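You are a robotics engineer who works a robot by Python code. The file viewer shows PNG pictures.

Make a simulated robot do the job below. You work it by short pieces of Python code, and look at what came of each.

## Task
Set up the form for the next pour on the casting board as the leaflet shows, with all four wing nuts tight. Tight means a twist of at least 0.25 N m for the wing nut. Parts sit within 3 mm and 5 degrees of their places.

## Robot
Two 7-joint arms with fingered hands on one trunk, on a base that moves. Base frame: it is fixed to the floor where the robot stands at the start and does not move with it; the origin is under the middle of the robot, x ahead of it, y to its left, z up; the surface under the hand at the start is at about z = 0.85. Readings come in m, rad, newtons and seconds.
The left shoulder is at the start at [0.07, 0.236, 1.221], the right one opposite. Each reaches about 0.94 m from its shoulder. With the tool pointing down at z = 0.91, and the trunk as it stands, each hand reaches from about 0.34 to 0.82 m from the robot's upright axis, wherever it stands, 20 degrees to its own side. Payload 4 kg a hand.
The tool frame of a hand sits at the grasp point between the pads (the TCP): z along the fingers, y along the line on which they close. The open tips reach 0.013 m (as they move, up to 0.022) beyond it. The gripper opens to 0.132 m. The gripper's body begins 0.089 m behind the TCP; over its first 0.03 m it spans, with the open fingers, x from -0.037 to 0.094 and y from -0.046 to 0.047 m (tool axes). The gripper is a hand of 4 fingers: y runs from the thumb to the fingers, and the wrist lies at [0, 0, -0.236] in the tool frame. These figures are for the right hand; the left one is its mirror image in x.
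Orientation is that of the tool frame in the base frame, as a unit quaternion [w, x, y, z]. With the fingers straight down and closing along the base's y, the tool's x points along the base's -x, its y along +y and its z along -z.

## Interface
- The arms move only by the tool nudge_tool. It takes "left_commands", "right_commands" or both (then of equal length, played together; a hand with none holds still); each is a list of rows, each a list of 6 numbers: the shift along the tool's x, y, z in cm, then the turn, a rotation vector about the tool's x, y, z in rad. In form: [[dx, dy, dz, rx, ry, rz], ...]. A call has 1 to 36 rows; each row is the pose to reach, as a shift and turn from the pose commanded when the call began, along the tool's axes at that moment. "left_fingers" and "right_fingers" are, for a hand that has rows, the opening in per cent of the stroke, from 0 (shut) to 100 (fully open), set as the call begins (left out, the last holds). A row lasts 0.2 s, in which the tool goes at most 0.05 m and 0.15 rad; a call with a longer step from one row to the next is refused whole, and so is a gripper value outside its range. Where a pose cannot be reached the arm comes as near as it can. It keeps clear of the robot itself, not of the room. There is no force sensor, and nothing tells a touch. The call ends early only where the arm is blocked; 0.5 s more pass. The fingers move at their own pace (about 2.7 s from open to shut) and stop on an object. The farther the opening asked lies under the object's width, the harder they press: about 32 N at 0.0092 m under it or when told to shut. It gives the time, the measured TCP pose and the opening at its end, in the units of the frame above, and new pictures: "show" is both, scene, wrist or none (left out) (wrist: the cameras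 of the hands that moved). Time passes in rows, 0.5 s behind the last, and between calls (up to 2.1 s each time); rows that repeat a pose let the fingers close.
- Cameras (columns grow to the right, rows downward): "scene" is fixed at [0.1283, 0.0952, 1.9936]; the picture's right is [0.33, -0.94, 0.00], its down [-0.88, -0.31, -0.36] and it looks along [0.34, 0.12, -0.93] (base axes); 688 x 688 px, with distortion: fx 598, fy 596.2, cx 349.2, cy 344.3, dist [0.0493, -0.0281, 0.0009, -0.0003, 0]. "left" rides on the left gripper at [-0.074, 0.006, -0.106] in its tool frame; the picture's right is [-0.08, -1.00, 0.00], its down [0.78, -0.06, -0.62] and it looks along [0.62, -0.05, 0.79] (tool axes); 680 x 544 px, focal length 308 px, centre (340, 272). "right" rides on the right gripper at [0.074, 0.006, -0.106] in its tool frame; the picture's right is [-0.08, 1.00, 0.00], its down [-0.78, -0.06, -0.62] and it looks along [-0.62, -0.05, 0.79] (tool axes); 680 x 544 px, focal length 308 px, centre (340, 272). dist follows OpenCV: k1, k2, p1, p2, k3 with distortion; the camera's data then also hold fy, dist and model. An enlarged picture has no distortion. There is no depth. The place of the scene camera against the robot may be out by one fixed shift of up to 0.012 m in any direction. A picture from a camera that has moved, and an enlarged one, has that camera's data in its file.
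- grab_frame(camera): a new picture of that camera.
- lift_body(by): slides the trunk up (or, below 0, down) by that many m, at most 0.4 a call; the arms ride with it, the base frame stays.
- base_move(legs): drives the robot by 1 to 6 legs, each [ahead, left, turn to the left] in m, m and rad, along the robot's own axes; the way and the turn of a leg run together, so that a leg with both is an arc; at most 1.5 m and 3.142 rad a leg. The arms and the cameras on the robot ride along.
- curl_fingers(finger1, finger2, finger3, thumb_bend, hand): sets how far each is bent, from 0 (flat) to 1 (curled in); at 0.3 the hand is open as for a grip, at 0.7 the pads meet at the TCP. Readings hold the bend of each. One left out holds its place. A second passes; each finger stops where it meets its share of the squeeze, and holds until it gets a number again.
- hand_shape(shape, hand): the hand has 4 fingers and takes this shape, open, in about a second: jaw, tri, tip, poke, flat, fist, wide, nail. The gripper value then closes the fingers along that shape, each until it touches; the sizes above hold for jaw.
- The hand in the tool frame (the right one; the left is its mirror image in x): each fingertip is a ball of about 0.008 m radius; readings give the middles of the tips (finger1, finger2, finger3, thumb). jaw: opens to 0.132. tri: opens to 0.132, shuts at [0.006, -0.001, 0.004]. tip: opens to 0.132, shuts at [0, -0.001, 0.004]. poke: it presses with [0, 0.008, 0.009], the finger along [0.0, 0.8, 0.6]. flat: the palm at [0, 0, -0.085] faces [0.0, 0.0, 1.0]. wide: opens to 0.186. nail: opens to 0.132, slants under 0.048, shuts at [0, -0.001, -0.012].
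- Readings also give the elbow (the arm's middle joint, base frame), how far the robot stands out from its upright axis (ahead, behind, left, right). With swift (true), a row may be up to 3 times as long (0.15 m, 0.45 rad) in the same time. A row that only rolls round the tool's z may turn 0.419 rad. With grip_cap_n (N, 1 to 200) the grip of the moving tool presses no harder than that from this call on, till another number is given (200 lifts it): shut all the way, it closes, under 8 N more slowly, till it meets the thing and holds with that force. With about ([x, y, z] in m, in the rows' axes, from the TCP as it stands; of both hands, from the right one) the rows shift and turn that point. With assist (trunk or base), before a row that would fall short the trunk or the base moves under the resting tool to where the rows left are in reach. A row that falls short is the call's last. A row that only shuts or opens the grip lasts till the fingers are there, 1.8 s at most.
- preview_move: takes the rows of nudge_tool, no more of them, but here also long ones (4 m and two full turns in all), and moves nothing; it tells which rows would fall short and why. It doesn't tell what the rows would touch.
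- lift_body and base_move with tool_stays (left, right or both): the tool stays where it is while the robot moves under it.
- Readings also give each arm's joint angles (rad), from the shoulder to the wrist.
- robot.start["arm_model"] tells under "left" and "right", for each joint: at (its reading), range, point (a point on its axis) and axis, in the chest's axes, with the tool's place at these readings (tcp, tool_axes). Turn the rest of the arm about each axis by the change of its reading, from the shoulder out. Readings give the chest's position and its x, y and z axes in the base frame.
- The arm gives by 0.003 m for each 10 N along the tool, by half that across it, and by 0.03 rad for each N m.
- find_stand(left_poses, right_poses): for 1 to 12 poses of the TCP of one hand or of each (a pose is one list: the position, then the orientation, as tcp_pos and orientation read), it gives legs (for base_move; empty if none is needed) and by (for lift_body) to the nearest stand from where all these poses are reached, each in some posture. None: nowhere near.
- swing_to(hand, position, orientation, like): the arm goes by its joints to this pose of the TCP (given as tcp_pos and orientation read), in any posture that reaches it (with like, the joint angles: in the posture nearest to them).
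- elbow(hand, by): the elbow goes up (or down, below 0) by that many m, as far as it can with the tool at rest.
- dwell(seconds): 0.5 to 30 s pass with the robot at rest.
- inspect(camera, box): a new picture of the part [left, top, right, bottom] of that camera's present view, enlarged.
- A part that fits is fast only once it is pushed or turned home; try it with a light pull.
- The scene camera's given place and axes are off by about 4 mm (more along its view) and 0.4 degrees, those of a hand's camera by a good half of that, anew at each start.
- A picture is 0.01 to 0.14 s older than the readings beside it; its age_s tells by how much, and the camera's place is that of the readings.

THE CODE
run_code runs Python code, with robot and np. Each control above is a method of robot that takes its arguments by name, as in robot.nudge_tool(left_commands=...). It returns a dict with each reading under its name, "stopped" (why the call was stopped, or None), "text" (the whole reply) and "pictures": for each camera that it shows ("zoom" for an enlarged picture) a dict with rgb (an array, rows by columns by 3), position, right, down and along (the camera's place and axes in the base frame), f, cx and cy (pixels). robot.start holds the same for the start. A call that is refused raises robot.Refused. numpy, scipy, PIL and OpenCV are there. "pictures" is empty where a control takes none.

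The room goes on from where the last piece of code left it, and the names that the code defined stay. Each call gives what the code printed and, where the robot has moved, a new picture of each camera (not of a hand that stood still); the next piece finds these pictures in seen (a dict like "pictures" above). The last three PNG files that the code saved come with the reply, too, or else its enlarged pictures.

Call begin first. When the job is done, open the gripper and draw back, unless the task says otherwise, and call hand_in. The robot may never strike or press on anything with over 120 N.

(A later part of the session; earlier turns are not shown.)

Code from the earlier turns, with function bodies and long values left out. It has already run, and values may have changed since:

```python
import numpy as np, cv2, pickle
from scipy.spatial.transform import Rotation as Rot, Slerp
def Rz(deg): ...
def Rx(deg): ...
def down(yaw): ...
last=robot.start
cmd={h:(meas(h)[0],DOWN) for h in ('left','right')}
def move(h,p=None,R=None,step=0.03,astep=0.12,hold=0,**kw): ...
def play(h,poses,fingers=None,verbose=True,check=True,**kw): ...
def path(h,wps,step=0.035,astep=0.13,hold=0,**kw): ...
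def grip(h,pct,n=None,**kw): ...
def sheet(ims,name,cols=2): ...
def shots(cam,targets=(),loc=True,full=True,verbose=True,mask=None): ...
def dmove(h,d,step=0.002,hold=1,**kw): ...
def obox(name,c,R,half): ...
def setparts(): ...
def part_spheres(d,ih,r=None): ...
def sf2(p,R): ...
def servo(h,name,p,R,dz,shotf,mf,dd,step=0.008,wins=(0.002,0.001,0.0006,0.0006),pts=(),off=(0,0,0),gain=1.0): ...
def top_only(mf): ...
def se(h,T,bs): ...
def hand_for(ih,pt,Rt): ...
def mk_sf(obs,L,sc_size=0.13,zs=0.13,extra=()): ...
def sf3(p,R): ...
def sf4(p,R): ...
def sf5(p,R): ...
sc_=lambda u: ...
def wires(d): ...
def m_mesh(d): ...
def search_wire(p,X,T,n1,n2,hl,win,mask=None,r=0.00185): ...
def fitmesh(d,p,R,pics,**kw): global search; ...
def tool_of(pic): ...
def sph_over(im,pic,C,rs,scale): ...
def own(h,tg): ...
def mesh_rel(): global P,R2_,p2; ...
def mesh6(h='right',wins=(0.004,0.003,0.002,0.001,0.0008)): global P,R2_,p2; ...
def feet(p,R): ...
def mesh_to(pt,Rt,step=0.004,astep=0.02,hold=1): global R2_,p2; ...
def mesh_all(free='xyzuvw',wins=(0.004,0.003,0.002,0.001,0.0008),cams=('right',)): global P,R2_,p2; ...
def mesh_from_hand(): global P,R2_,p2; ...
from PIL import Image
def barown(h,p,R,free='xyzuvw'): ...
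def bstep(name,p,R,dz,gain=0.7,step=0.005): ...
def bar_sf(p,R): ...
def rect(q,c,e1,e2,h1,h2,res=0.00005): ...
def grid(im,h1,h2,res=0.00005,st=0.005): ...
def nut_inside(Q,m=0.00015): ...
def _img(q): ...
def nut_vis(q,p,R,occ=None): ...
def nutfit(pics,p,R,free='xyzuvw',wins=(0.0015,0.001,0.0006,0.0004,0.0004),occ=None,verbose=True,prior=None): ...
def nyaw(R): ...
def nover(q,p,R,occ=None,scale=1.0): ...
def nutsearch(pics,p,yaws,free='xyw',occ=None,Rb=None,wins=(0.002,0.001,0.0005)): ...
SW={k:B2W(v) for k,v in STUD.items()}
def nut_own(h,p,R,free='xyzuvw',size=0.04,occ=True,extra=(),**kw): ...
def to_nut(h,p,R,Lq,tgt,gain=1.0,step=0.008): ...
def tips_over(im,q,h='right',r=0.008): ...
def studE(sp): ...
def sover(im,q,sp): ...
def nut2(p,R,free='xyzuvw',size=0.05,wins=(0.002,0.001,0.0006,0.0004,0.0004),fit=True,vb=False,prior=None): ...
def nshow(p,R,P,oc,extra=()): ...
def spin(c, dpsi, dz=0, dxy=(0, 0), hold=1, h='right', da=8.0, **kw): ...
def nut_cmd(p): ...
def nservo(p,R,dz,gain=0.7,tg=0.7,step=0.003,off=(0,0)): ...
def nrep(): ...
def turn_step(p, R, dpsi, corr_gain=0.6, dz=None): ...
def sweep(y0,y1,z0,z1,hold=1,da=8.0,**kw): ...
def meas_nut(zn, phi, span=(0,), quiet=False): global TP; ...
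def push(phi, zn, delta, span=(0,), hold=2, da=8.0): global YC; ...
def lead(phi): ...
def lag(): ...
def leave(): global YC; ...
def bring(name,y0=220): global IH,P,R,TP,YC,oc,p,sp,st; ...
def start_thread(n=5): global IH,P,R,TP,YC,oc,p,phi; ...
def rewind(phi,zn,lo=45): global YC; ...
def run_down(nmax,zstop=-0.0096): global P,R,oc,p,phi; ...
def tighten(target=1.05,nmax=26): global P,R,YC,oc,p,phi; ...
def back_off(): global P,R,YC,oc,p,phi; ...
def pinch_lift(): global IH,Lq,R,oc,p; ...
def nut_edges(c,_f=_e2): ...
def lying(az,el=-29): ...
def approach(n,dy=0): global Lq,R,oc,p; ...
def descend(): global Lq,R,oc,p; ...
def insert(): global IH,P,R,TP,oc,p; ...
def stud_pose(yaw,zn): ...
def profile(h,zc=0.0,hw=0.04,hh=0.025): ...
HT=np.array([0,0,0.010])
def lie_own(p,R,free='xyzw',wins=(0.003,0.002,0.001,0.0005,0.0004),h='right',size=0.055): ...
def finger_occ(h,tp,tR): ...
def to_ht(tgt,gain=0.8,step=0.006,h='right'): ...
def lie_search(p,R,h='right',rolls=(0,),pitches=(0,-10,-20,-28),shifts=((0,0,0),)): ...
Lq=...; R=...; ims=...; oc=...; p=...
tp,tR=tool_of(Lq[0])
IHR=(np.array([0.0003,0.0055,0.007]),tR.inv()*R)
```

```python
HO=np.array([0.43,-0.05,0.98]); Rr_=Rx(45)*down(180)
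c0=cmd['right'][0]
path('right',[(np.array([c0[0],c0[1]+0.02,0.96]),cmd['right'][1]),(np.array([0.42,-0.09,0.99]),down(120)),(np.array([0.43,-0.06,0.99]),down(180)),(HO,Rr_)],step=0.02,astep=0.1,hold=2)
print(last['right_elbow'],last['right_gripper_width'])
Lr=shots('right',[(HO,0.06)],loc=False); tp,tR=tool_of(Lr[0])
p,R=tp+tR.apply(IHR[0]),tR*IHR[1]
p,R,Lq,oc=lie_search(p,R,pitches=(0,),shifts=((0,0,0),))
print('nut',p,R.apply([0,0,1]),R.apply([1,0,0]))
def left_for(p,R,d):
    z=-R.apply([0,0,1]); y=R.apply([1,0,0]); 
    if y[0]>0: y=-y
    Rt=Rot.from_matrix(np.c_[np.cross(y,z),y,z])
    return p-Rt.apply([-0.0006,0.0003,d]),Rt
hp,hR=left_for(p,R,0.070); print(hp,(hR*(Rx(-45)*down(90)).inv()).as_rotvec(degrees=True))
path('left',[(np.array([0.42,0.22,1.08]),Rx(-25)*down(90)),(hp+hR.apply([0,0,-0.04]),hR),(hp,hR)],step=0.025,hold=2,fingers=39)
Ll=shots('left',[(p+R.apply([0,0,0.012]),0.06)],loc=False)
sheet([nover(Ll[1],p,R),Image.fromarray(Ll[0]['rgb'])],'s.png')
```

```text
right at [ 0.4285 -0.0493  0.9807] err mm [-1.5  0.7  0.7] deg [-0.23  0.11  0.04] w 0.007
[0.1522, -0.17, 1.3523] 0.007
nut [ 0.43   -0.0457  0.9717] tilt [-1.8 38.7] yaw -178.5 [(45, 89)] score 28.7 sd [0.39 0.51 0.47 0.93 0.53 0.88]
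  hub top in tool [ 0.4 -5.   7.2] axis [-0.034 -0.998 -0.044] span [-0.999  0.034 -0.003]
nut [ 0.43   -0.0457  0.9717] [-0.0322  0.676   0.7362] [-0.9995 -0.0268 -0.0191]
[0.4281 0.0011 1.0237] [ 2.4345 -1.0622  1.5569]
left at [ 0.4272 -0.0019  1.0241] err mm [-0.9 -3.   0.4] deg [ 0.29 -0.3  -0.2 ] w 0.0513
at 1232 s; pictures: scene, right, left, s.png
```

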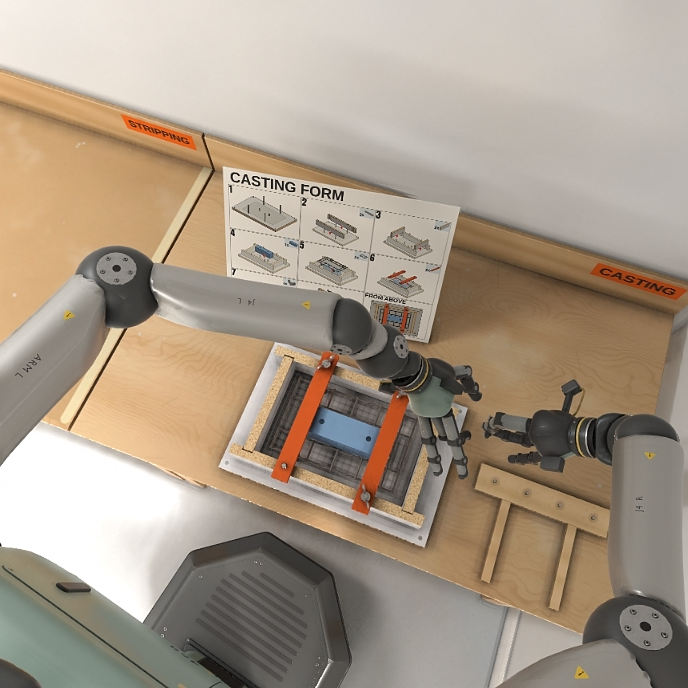

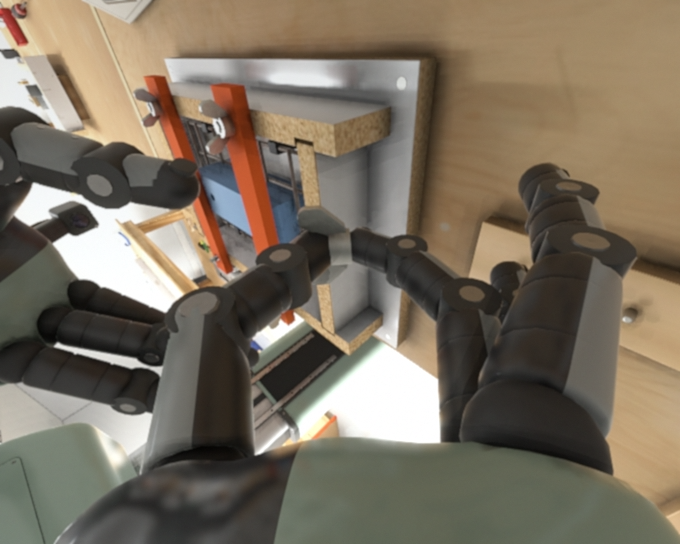

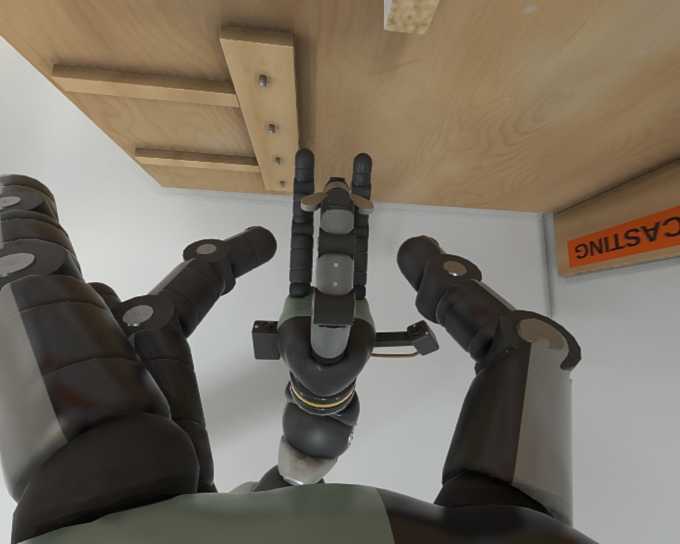

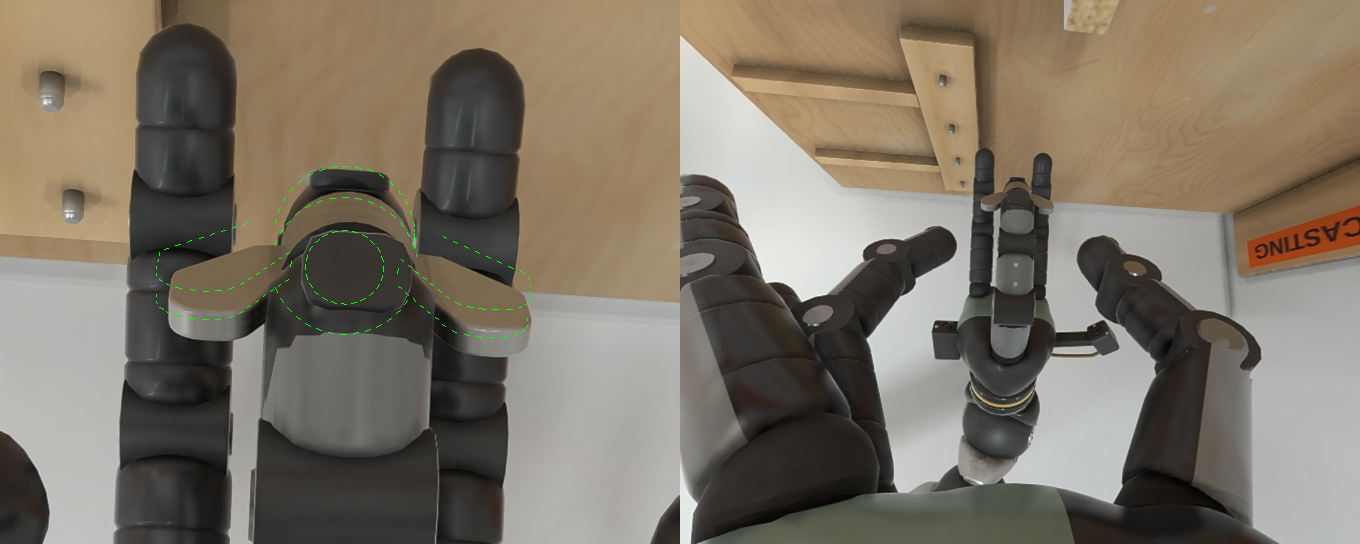

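```python
def ho_fit(p,R,free='xyzuvw',wins=(0.003,0.002,0.001,0.0006,0.0004,0.0004)):
    Ll=shots('left',[(p+R.apply([0,0,0.012]),0.055)],loc=False); tp,tR=tool_of(Ll[0])
    for it in range(2):
        oc=finger_occ('left',tp,tR)
        back=-cmd['right'][1].apply([0,0,1]); up=R.apply([0,0,1]); th=p+up*0.0165
        C_=list(oc[0])+[th,th+up*0.006-back*0.007,th+up*0.005+back*0.008,th+up*0.01+back*0.016]; rr=list(oc[1])+[0.0095,0.007,0.01,0.011]
        oc=(np.array(C_),rr)
        p,R,sc=nutfit([Ll[1]],p,R,free=free,occ=oc,wins=wins if it==0 else (0.0006,0.0004),prior=[0.005]*3+[0.02]*3,verbose=it==1)
    Rt_=tR.inv()*R
    print('  in left tool',(tR.inv().apply(p-tp)*1e3).round(1),'axis',np.degrees(Rt_.apply([0,0,1])[:2]).round(1),'wing',np.degrees(Rt_.apply([1,0,0])[[0,2]]).round(1))
    return p,R,Ll,oc
def ho_move(tgt,gain=0.8,step=0.006,rg=0.0):
    tp,tR=tool_of(Ll[0]); d=tR.inv().apply(p-tp)-np.array(tgt); d[:2]*=gain
    _,Rt=left_for(p,R,0); Q=Rot.from_rotvec((Rt*tR.inv()).as_rotvec()*rg)
    p1=cmd['left'][0]+tR.apply(d); c=p1+cmd['left'][1].apply(tgt)
    move('left',c+Q.apply(p1-c),Q*cmd['left'][1],step=step,hold=2,verbose=False)
tp,tR=tool_of(Ll[0])
p,R,Ll,oc=ho_fit(p+tR.apply([0.0025,-0.0005,0]),R)
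ims=[nover(Ll[1],p,R,oc)]
ho_move([-0.0006,0.0003,0.038],1.0,0.008,0.6)
p,R,Ll,oc=ho_fit(p,R)
Rr=shots('right',[(p+R.apply([0,0,0.02]),0.07)],loc=False)
sheet(ims+[nover(Ll[1],p,R,oc),Image.fromarray(Rr[1]['rgb']),Image.fromarray(Rr[0]['rgb'])],'s.png')
```

```text
nut [ 0.4308 -0.0518  0.9716] tilt [-1.  38.6] yaw -179.1 [(60, 81)] score 38.7 sd [0.05 0.48 0.22 0.35 0.23 0.46]
  in left tool [ 2.2  0.7 71. ] axis [ 0.1 -1.1] wing [ 0.3 -1.1]
nut [ 0.4313 -0.0512  0.9718] tilt [-0.4 38.5] yaw -179.4 [(58, 87)] score 41.8 sd [0.05 0.41 0.15 0.41 0.19 0.46]
  in left tool [ 0.3  0.4 38.5] axis [ 0.3 -1.1] wing [-0.2 -1.1]
at 1234 s; pictures: scene, left, s.png
```

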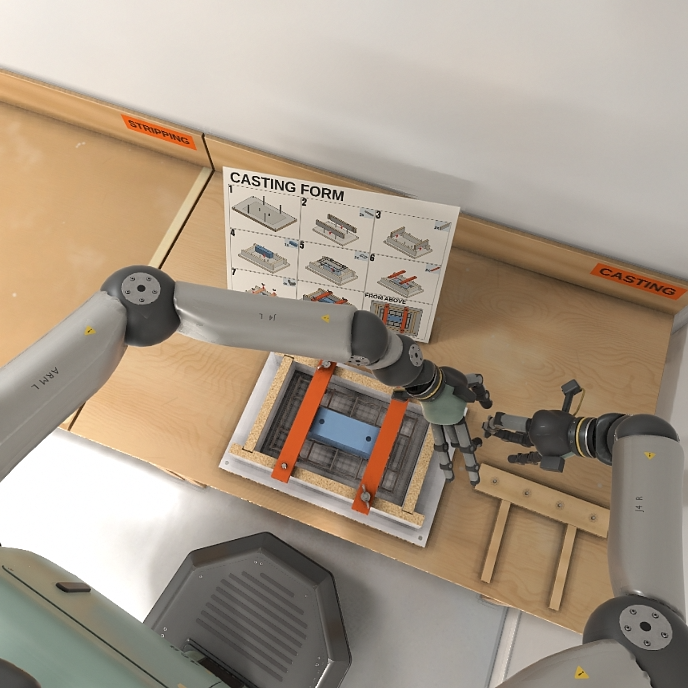

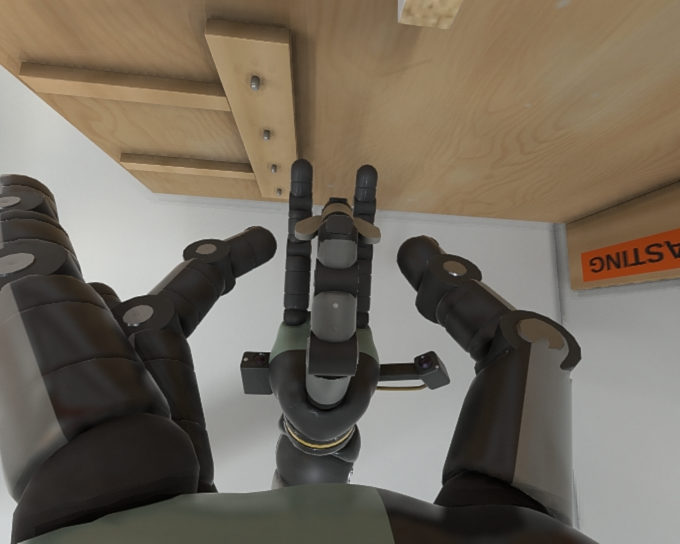

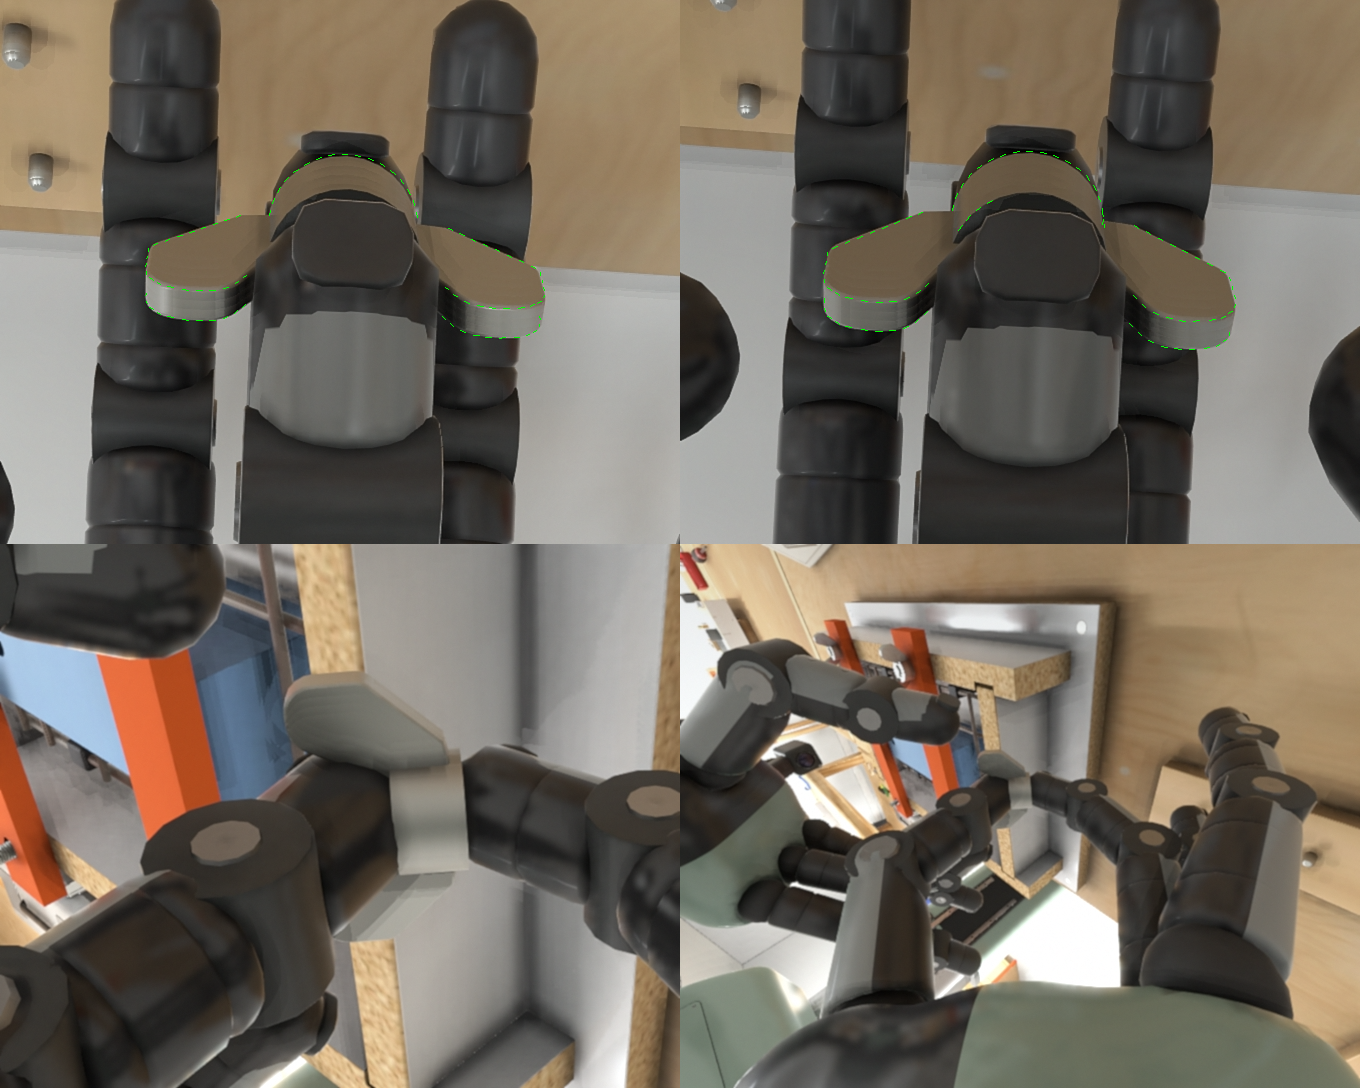

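```python
import inspect
ho_move([-0.0006,0.0003,0.028],0.8,0.004)
p,R,Ll,oc=ho_fit(p,R)
from PIL import Image
Image.fromarray(Ll[1]['rgb']).save('a.png')
```

```text
nut [ 0.4295 -0.0497  0.9718] tilt [-0.  35.6] yaw -179.9 [(70, 94)] score 46.2 sd [0.05 0.39 0.13 0.44 0.17 0.48]
  in left tool [-0.6 -0.3 28.2] axis [ 4.  -1.4] wing [-0.3 -1.5]
at 1235 s; pictures: scene, left, a.png
```

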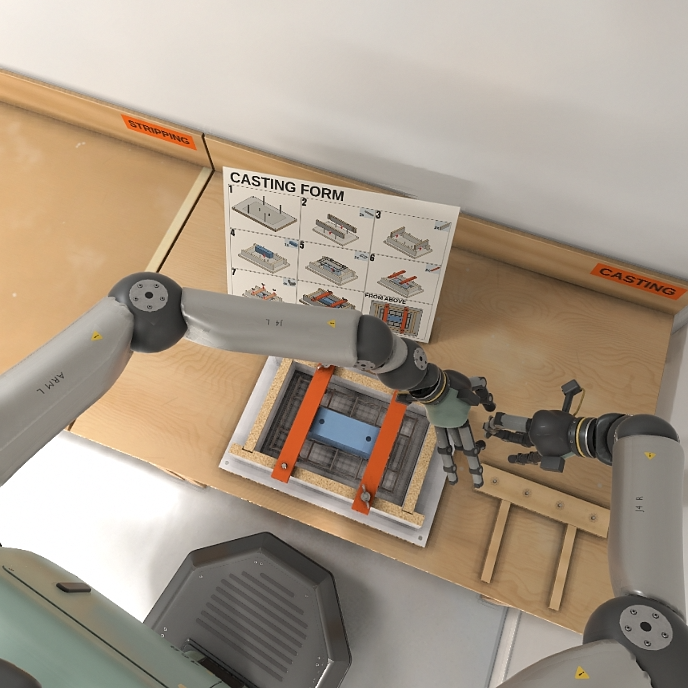

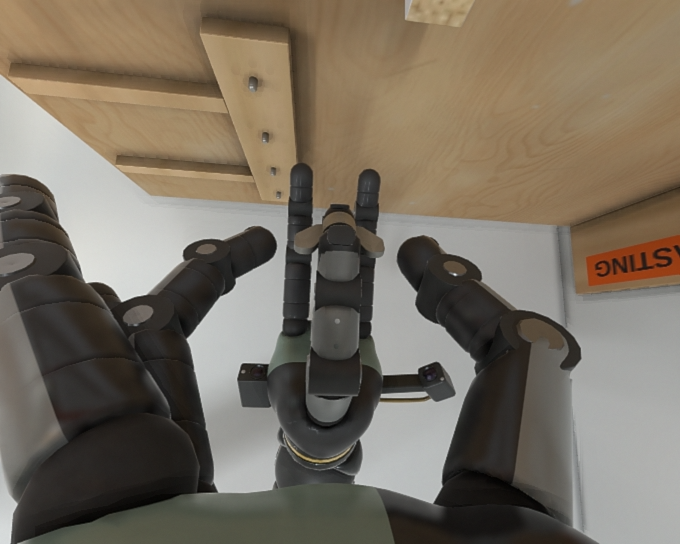

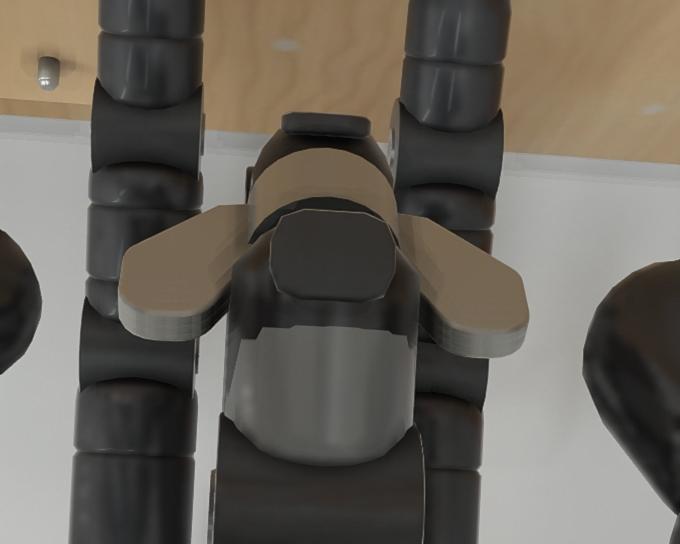

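```python
ho_move([-0.0006,0.0003,0.0212],0.8,0.003,rg=0.6)
p,R,Ll,oc=ho_fit(p,R)
Rr=shots('right',[(p+R.apply([0,0,0.012]),0.075)],loc=False)
sheet([tips_over(nover(Ll[1],p,R,oc),Ll[1],'left'),Image.fromarray(Rr[1]['rgb']),Image.fromarray(Rr[0]['rgb']),Image.fromarray(Ll[0]['rgb'])],'s.png')
print(last['left_fingertips'],last['left_gripper_width'],last['right_gripper_width'])
```

```text
nut [ 0.4305 -0.0506  0.9721] tilt [-0.  36.7] yaw -179.8 [(68, 92)] score 44.9 sd [0.04 0.35 0.13 0.41 0.18 0.44]
  in left tool [-0.4  0.7 20.9] axis [ 0.3 -0. ] wing [-0.2 -0. ]
[[-0.0226, 0.1017, -0.0122], [-0.0002, 0.0327, 0.0055], [0.0234, 0.0995, -0.0101], [0.0005, -0.0346, 0.0025]] 0.0513 0.0063
at 1236 s; pictures: scene, left, s.png
```

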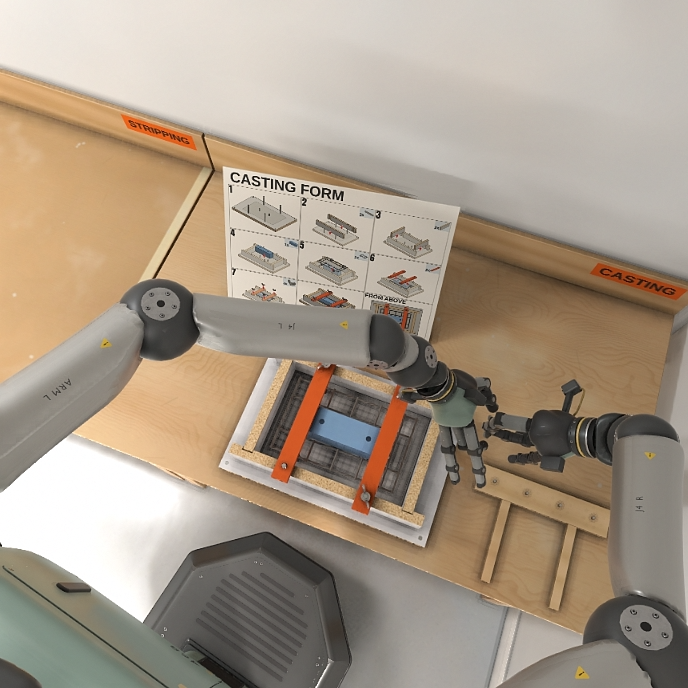

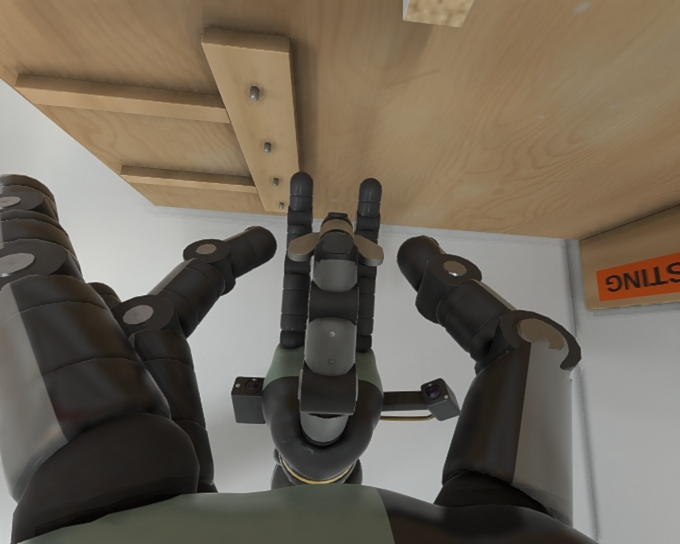

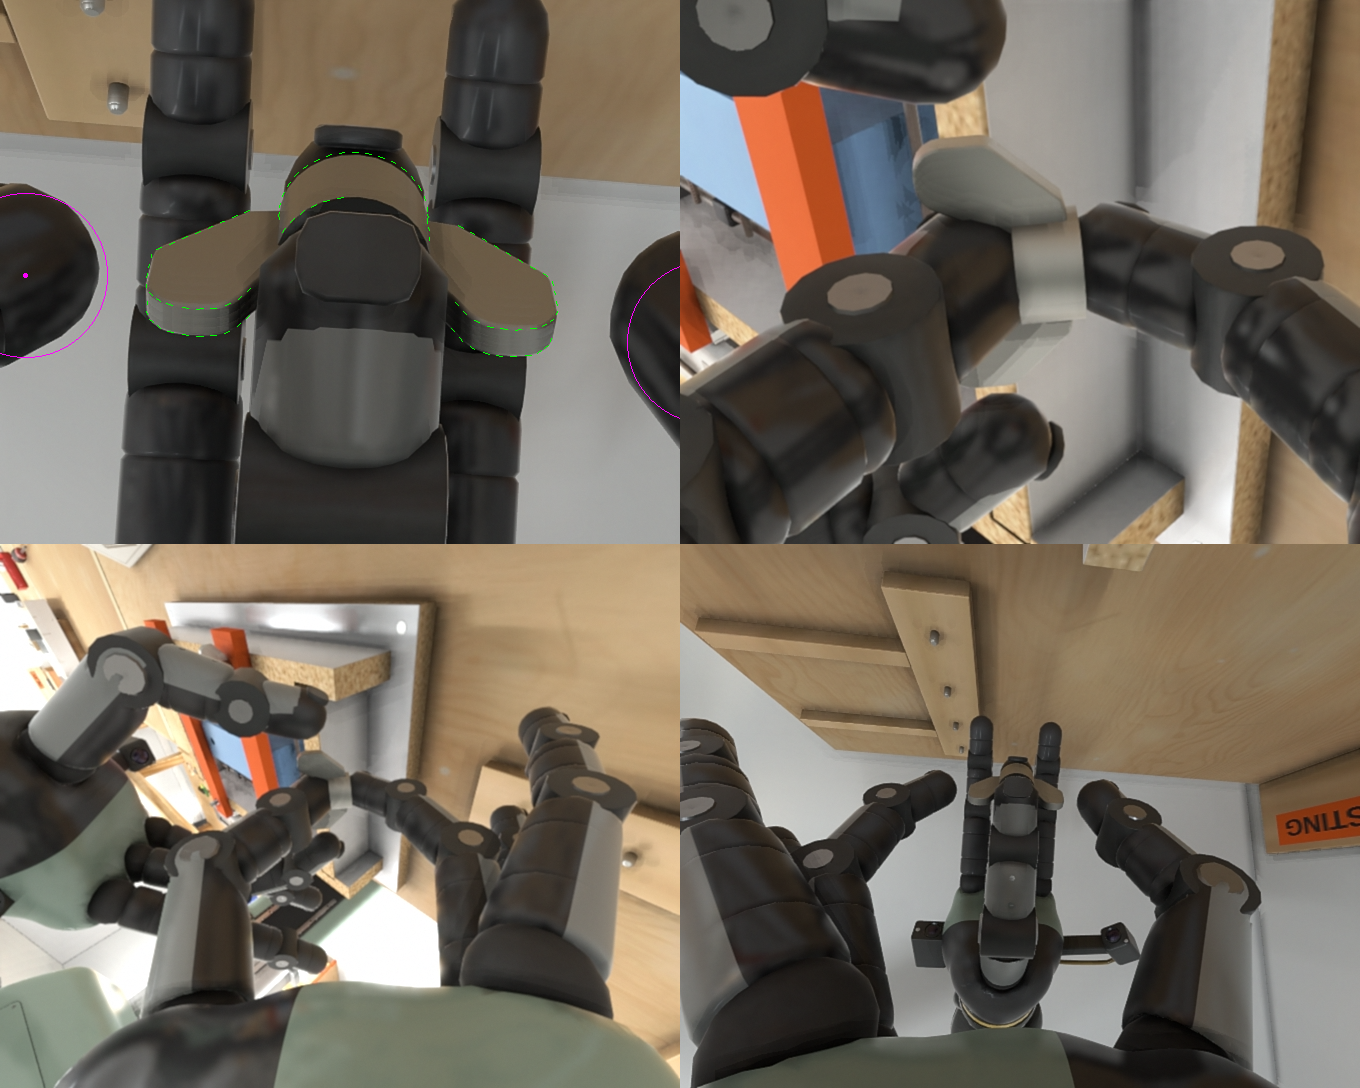

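```python
grip('left',33,4,grip_cap_n=7)
p,R,Ll,oc=ho_fit(p,R)
Rr=shots('right',[(p+R.apply([0,0,0.012]),0.075)],loc=False)
Ll2=shots('left',[(p+R.apply([0,0,0.012]),0.075)],loc=False)
sheet([tips_over(nover(Ll2[1],p,R,oc),Ll2[1],'left'),Image.fromarray(Rr[1]['rgb'])],'s.png')
print(last['left_fingertips'],last['left_gripper_width'],last['right_gripper_width'])
```

```text
left at [ 0.4305 -0.0361  0.9877] err mm [ 0.   0.1 -1.6] deg [ 0.11  0.08 -0.28] w 0.045
nut [ 0.4305 -0.0504  0.9723] tilt [ 0.1 36.7] yaw 179.9 [(66, 91)] score 43.6 sd [0.04 0.33 0.12 0.4  0.18 0.45]
  in left tool [-0.3  0.8 20.8] axis [ 0.3 -0.2] wing [-0.4 -0.2]
[[-0.0234, 0.1013, -0.0109], [0.0, 0.0295, 0.0049], [0.0232, 0.0969, -0.006], [0.0001, -0.0323, 0.0031]] 0.045 0.0063
at 1238 s; pictures: scene, left, s.png
```

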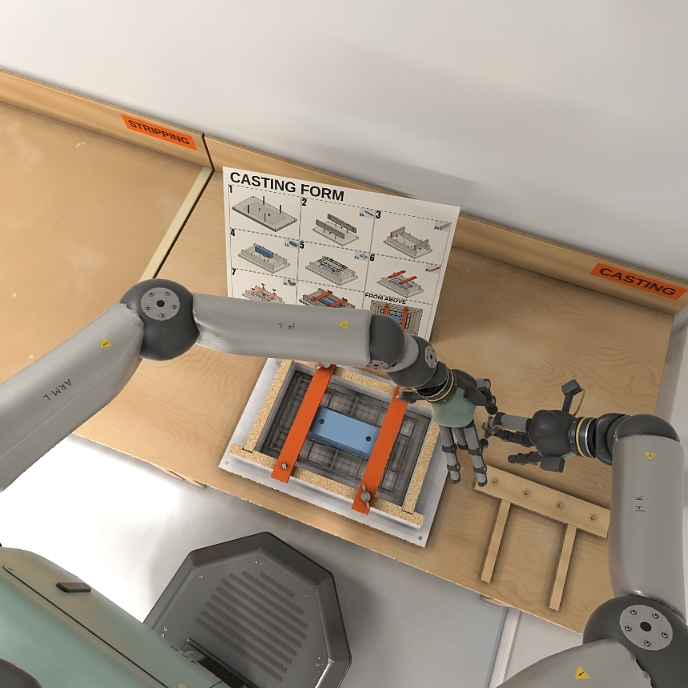

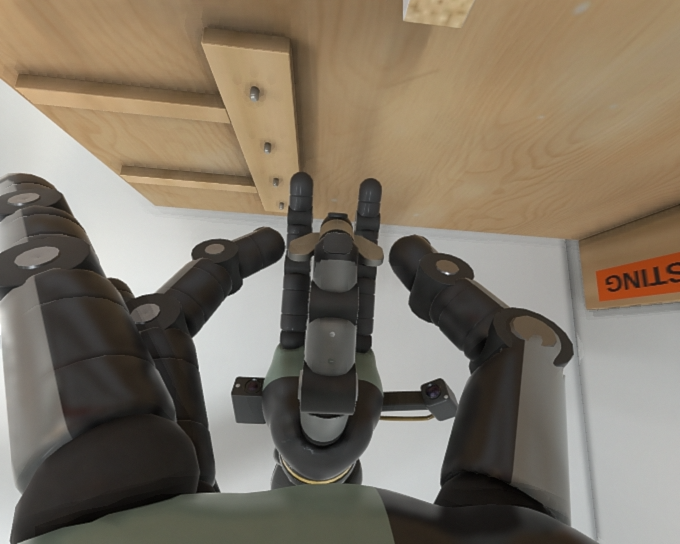

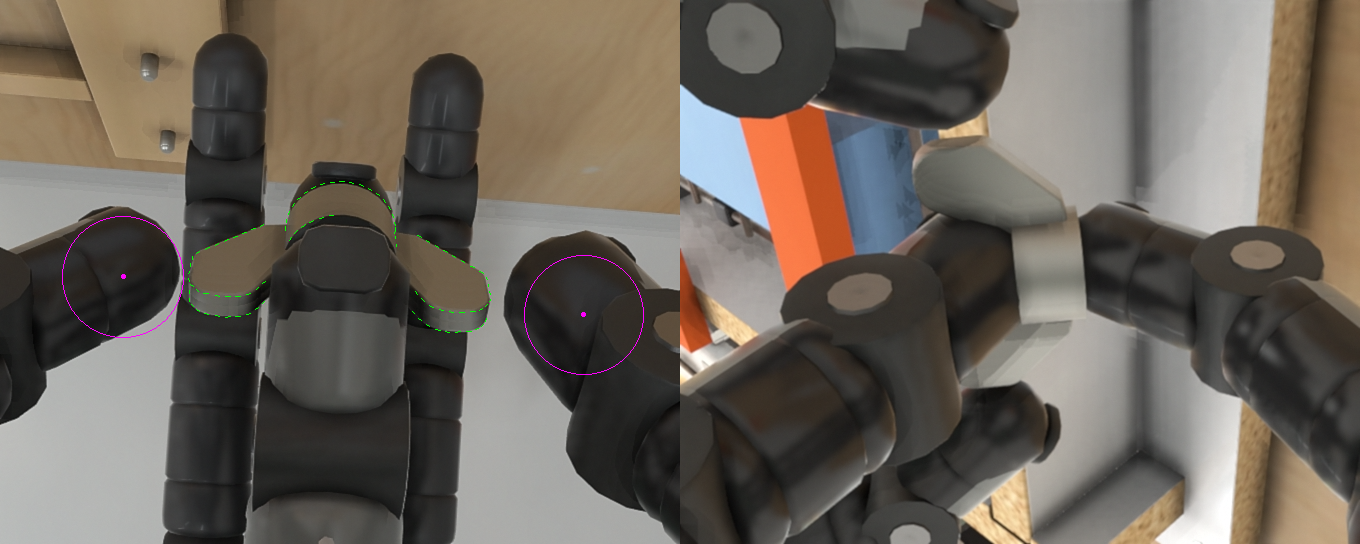

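```python
grip('left',25,6,grip_cap_n=7)
p,R,Ll,oc=ho_fit(p,R)
Rr=shots('right',[(p+R.apply([0,0,0.012]),0.075)],loc=False)
Ll2=shots('left',[(p+R.apply([0,0,0.012]),0.075)],loc=False)
sheet([tips_over(nover(Ll2[1],p,R,oc),Ll2[1],'left'),Image.fromarray(Rr[1]['rgb'])],'s.png')
print(last['left_fingertips'],last['left_gripper_width'],last['right_gripper_width'])
```

```text
left at [ 0.43   -0.0359  0.9885] err mm [-0.5  0.3 -0.8] deg [ 0.01  0.03 -0.18] w 0.0378
nut [ 0.4302 -0.0506  0.9721] tilt [ 0.3 36. ] yaw 179.7 [(62, 86)] score 37.5 sd [0.05 0.52 0.19 0.48 0.17 0.48]
  in left tool [-0.4  0.4 21.1] axis [ 1.1 -0.4] wing [-0.4 -0.4]
[[-0.0237, 0.08, 0.0021], [0.0001, 0.0262, 0.0049], [0.0227, 0.0846, 0.0005], [-0.0002, -0.0273, 0.003]] 0.0378 0.006
at 1240 s; pictures: scene, left, s.png
```

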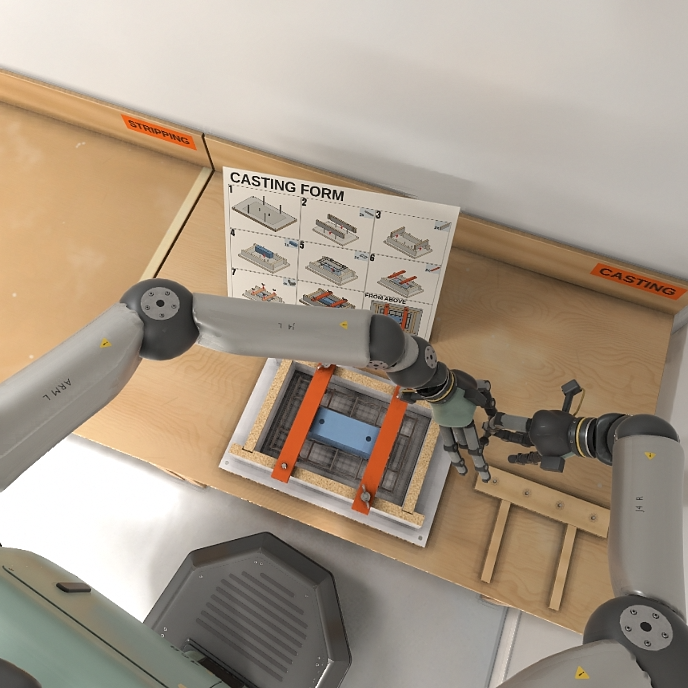

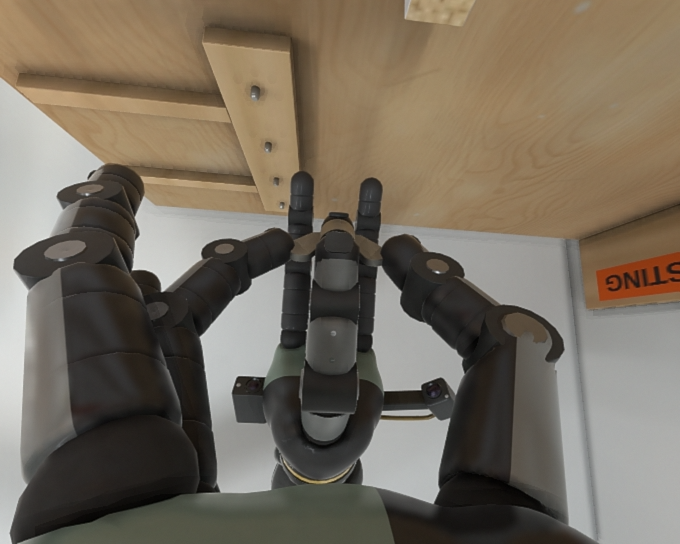

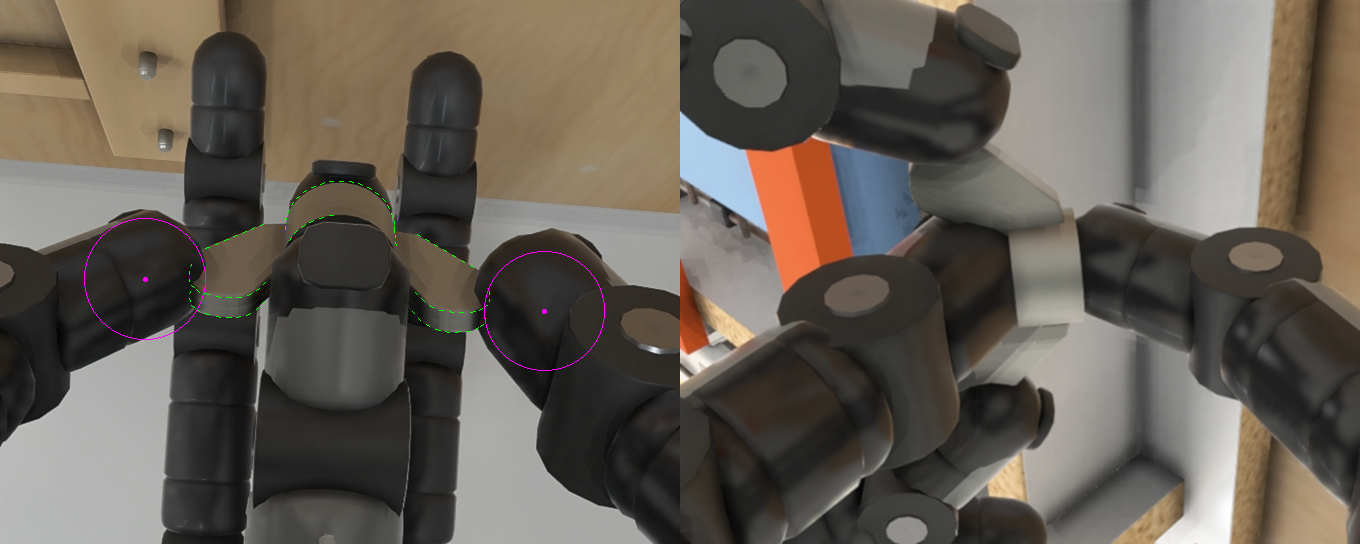

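```python
for k in range(2):
    play('left',[cmd['left']]*4,check=False,verbose=False)
    print(last['left_fingertips'],last['left_gripper_width'],last['right_gripper_width'])
p,R,Ll,oc=ho_fit(p,R)
Rr=shots('right',[(p+R.apply([0,0,0.012]),0.075)],loc=False)
Ll2=shots('left',[(p+R.apply([0,0,0.012]),0.075)],loc=False)
sheet([tips_over(nover(Ll2[1],p,R,oc),Ll2[1],'left'),Image.fromarray(Rr[1]['rgb'])],'s.png')
print(last['text'][:1500])
```

```text
[[-0.0224, 0.0781, 0.0038], [0.0001, 0.0262, 0.0049], [0.023, 0.0811, 0.0025], [-0.0007, -0.0285, 0.0025]] 0.0378 0.006
[[-0.0224, 0.0781, 0.0038], [0.0001, 0.0262, 0.0049], [0.0226, 0.0779, 0.0039], [-0.0007, -0.0285, 0.0025]] 0.0378 0.006
nut [ 0.4301 -0.0505  0.972 ] tilt [ 0.3 35.8] yaw 179.7 [(52, 85)] score 36.0 sd [0.06 0.56 0.2  0.52 0.19 0.51]
  in left tool [-0.5  0.4 21.1] axis [ 1.4 -0.4] wing [-0.5 -0.4]
time: 1241.3
left_tcp_pos: [0.43, -0.0359, 0.9885]
left_orientation: [0.242, 0.666, -0.662, 0.243]
left_gripper_width: 0.0378
left_shape: tip
left_bend: [0.26, 0.6, 0.27, 0.59]
left_fingertips: [[-0.0224, 0.0781, 0.0038], [0.0001, 0.0262, 0.0049], [0.0226, 0.0779, 0.0039], [-0.0007, -0.0285, 0.0025]]
left_joint angles: [1.379, -0.047, -1.824, 1.047, -0.581, 0.126, -0.225]
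left_elbow: [0.3227, 0.4183, 1.3169]
right_tcp_pos: [0.4292, -0.0503, 0.9815]
right_orientation: [-0.383, 0.924, 0.0, 0.0]
right_gripper_width: 0.006
right_shape: tip
right_bend: [0.26, 0.7, 0.26, 0.68]
right_fingertips: [[0.0228, 0.0781, 0.0027], [0.0004, 0.008, 0.0041], [-0.0228, 0.0783, 0.0041], [-0.0001, -0.0125, 0.0026]]
right_joint angles: [1.496, 0.646, -2.138, 0.941, -0.744, 1.049, -2.763]
right_elbow: [0.1494, -0.1716, 1.3548]
left joints allow a turn about the tool's z of: [3.491, -4.363]
trunk travel left (down, up): [-0.872, 0.068]
robot x, y, heading: [-0.1219, 0.3127, -0.202]
stands out: [0.728, 0.288, 0.293, 0.505]
chest position: [-0.1111, 0.3126, 1.3919]
chest axes: [[0.9795, -0.2013, -0.0045], [0.2013, 0.9795, 0.0016], [0.0041, -0.0025, 1.0]]
at 1241 s; pictures: scene, s.png
```

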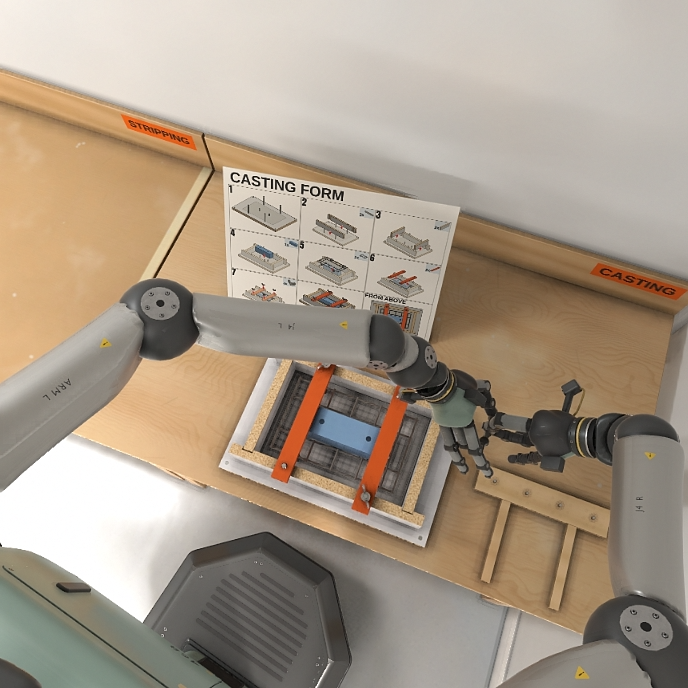

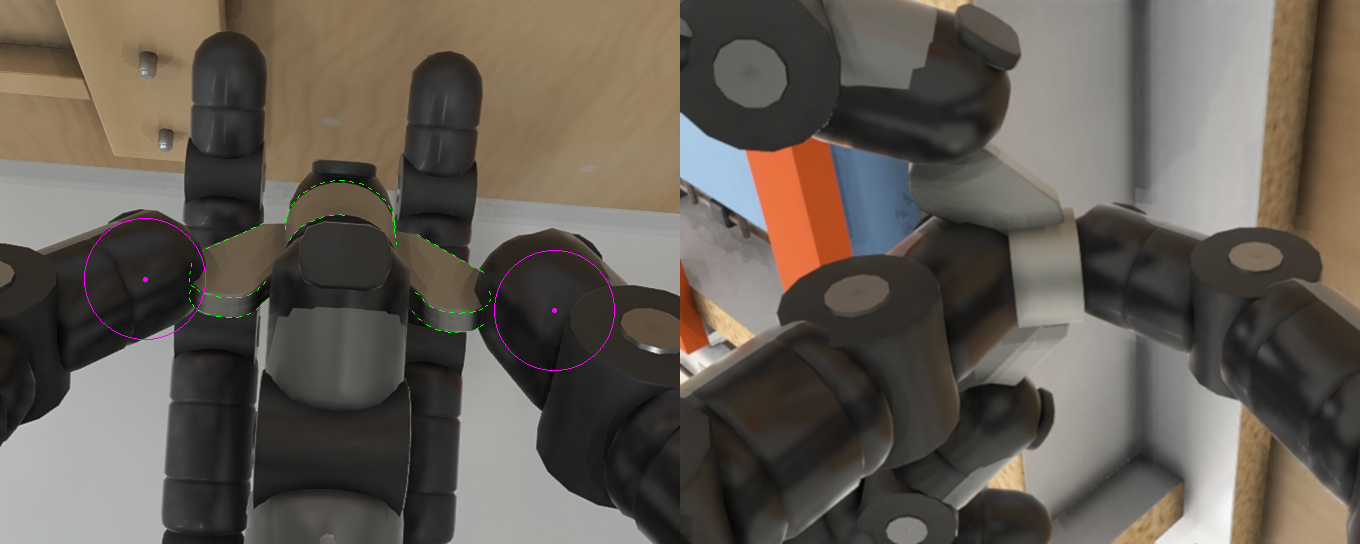

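```python
grip('right',16,6)
p,R,Ll,oc=ho_fit(p,R)
Rr=shots('right',[(p+R.apply([0,0,0.012]),0.075)],loc=False)
Ll2=shots('left',[(p+R.apply([0,0,0.012]),0.075)],loc=False)
sheet([tips_over(nover(Ll2[1],p,R,oc),Ll2[1],'left'),Image.fromarray(Rr[1]['rgb'])],'s.png')
print(last['left_fingertips'],last['left_gripper_width'],last['right_gripper_width'])
```

```text
right at [ 0.4296 -0.0502  0.9806] err mm [-0.4 -0.2  0.6] deg [-0.08  0.11  0.04] w 0.022
nut [ 0.4298 -0.0501  0.9723] tilt [ 0.6 35.8] yaw 179.5 [(55, 85)] score 36.2 sd [0.06 0.53 0.19 0.48 0.18 0.5 ]
  in left tool [-0.6  0.6 20.8] axis [ 1.4 -0.7] wing [-0.5 -0.7]
[[-0.0224, 0.0781, 0.0038], [0.0001, 0.0262, 0.0049], [0.0226, 0.0779, 0.0039], [-0.0006, -0.0273, 0.0028]] 0.0373 0.022
at 1245 s; pictures: scene, right, s.png
```

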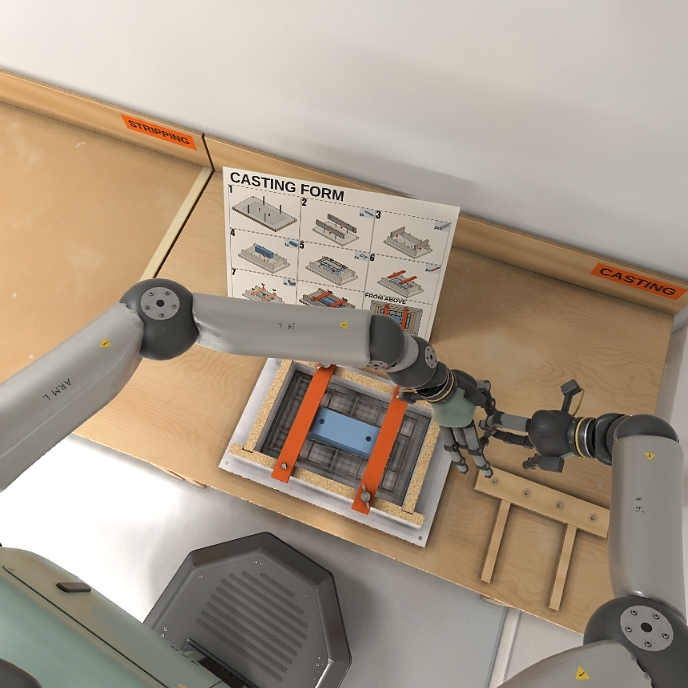

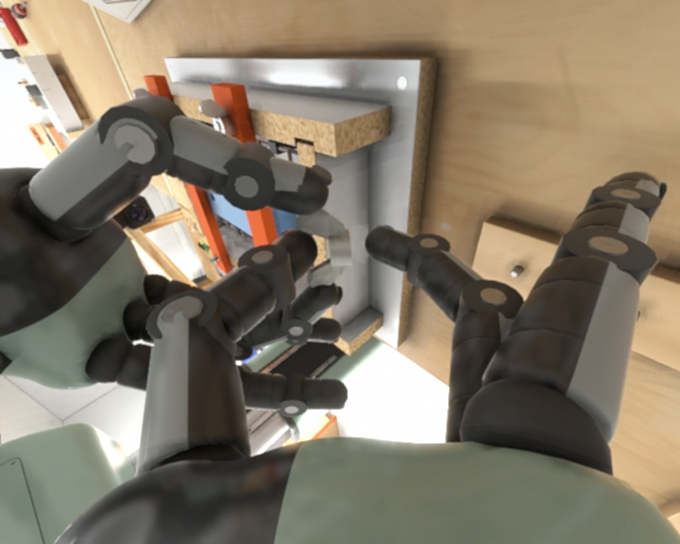

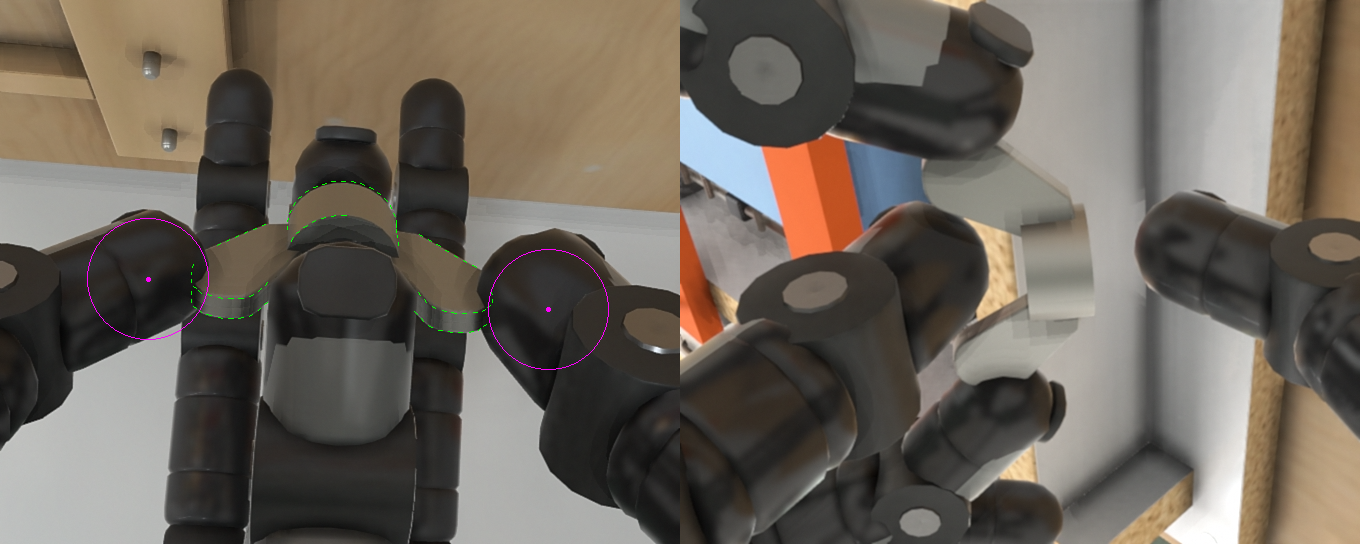

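```python
d=np.array([0,-0.78,0.625])
move('right',cmd['right'][0]+d*0.035,step=0.004,hold=1)
p,R,Ll,oc=ho_fit(p,R)
Rr=shots('right',[(p+R.apply([0,0,0.012]),0.075)],loc=False)
Ll2=shots('left',[(p+R.apply([0,0,0.012]),0.075)],loc=False)
sheet([tips_over(nover(Ll2[1],p,R,oc),Ll2[1],'left'),Image.fromarray(Rr[1]['rgb'])],'s.png')
print(last['left_fingertips'],last['left_gripper_width'],last['right_gripper_width'],last['right_elbow'])
```

```text
right at [ 0.4302 -0.077   0.9995] err mm [ 0.2  0.3 -2.4] deg [ 0.03 -0.    0.  ] w 0.0221
nut [ 0.4299 -0.0503  0.9723] tilt [ 0.6 35.8] yaw 179.5 [(59, 85)] score 34.8 sd [0.06 0.53 0.19 0.52 0.18 0.49]
  in left tool [-0.5  0.6 20.9] axis [ 1.4 -0.7] wing [-0.5 -0.7]
[[-0.0224, 0.0781, 0.0038], [0.0001, 0.0262, 0.0049], [0.0226, 0.0779, 0.0039], [-0.0006, -0.0273, 0.0028]] 0.0373 0.0221 [0.1502, -0.1743, 1.3677]
at 1247 s; pictures: scene, right, s.png
```

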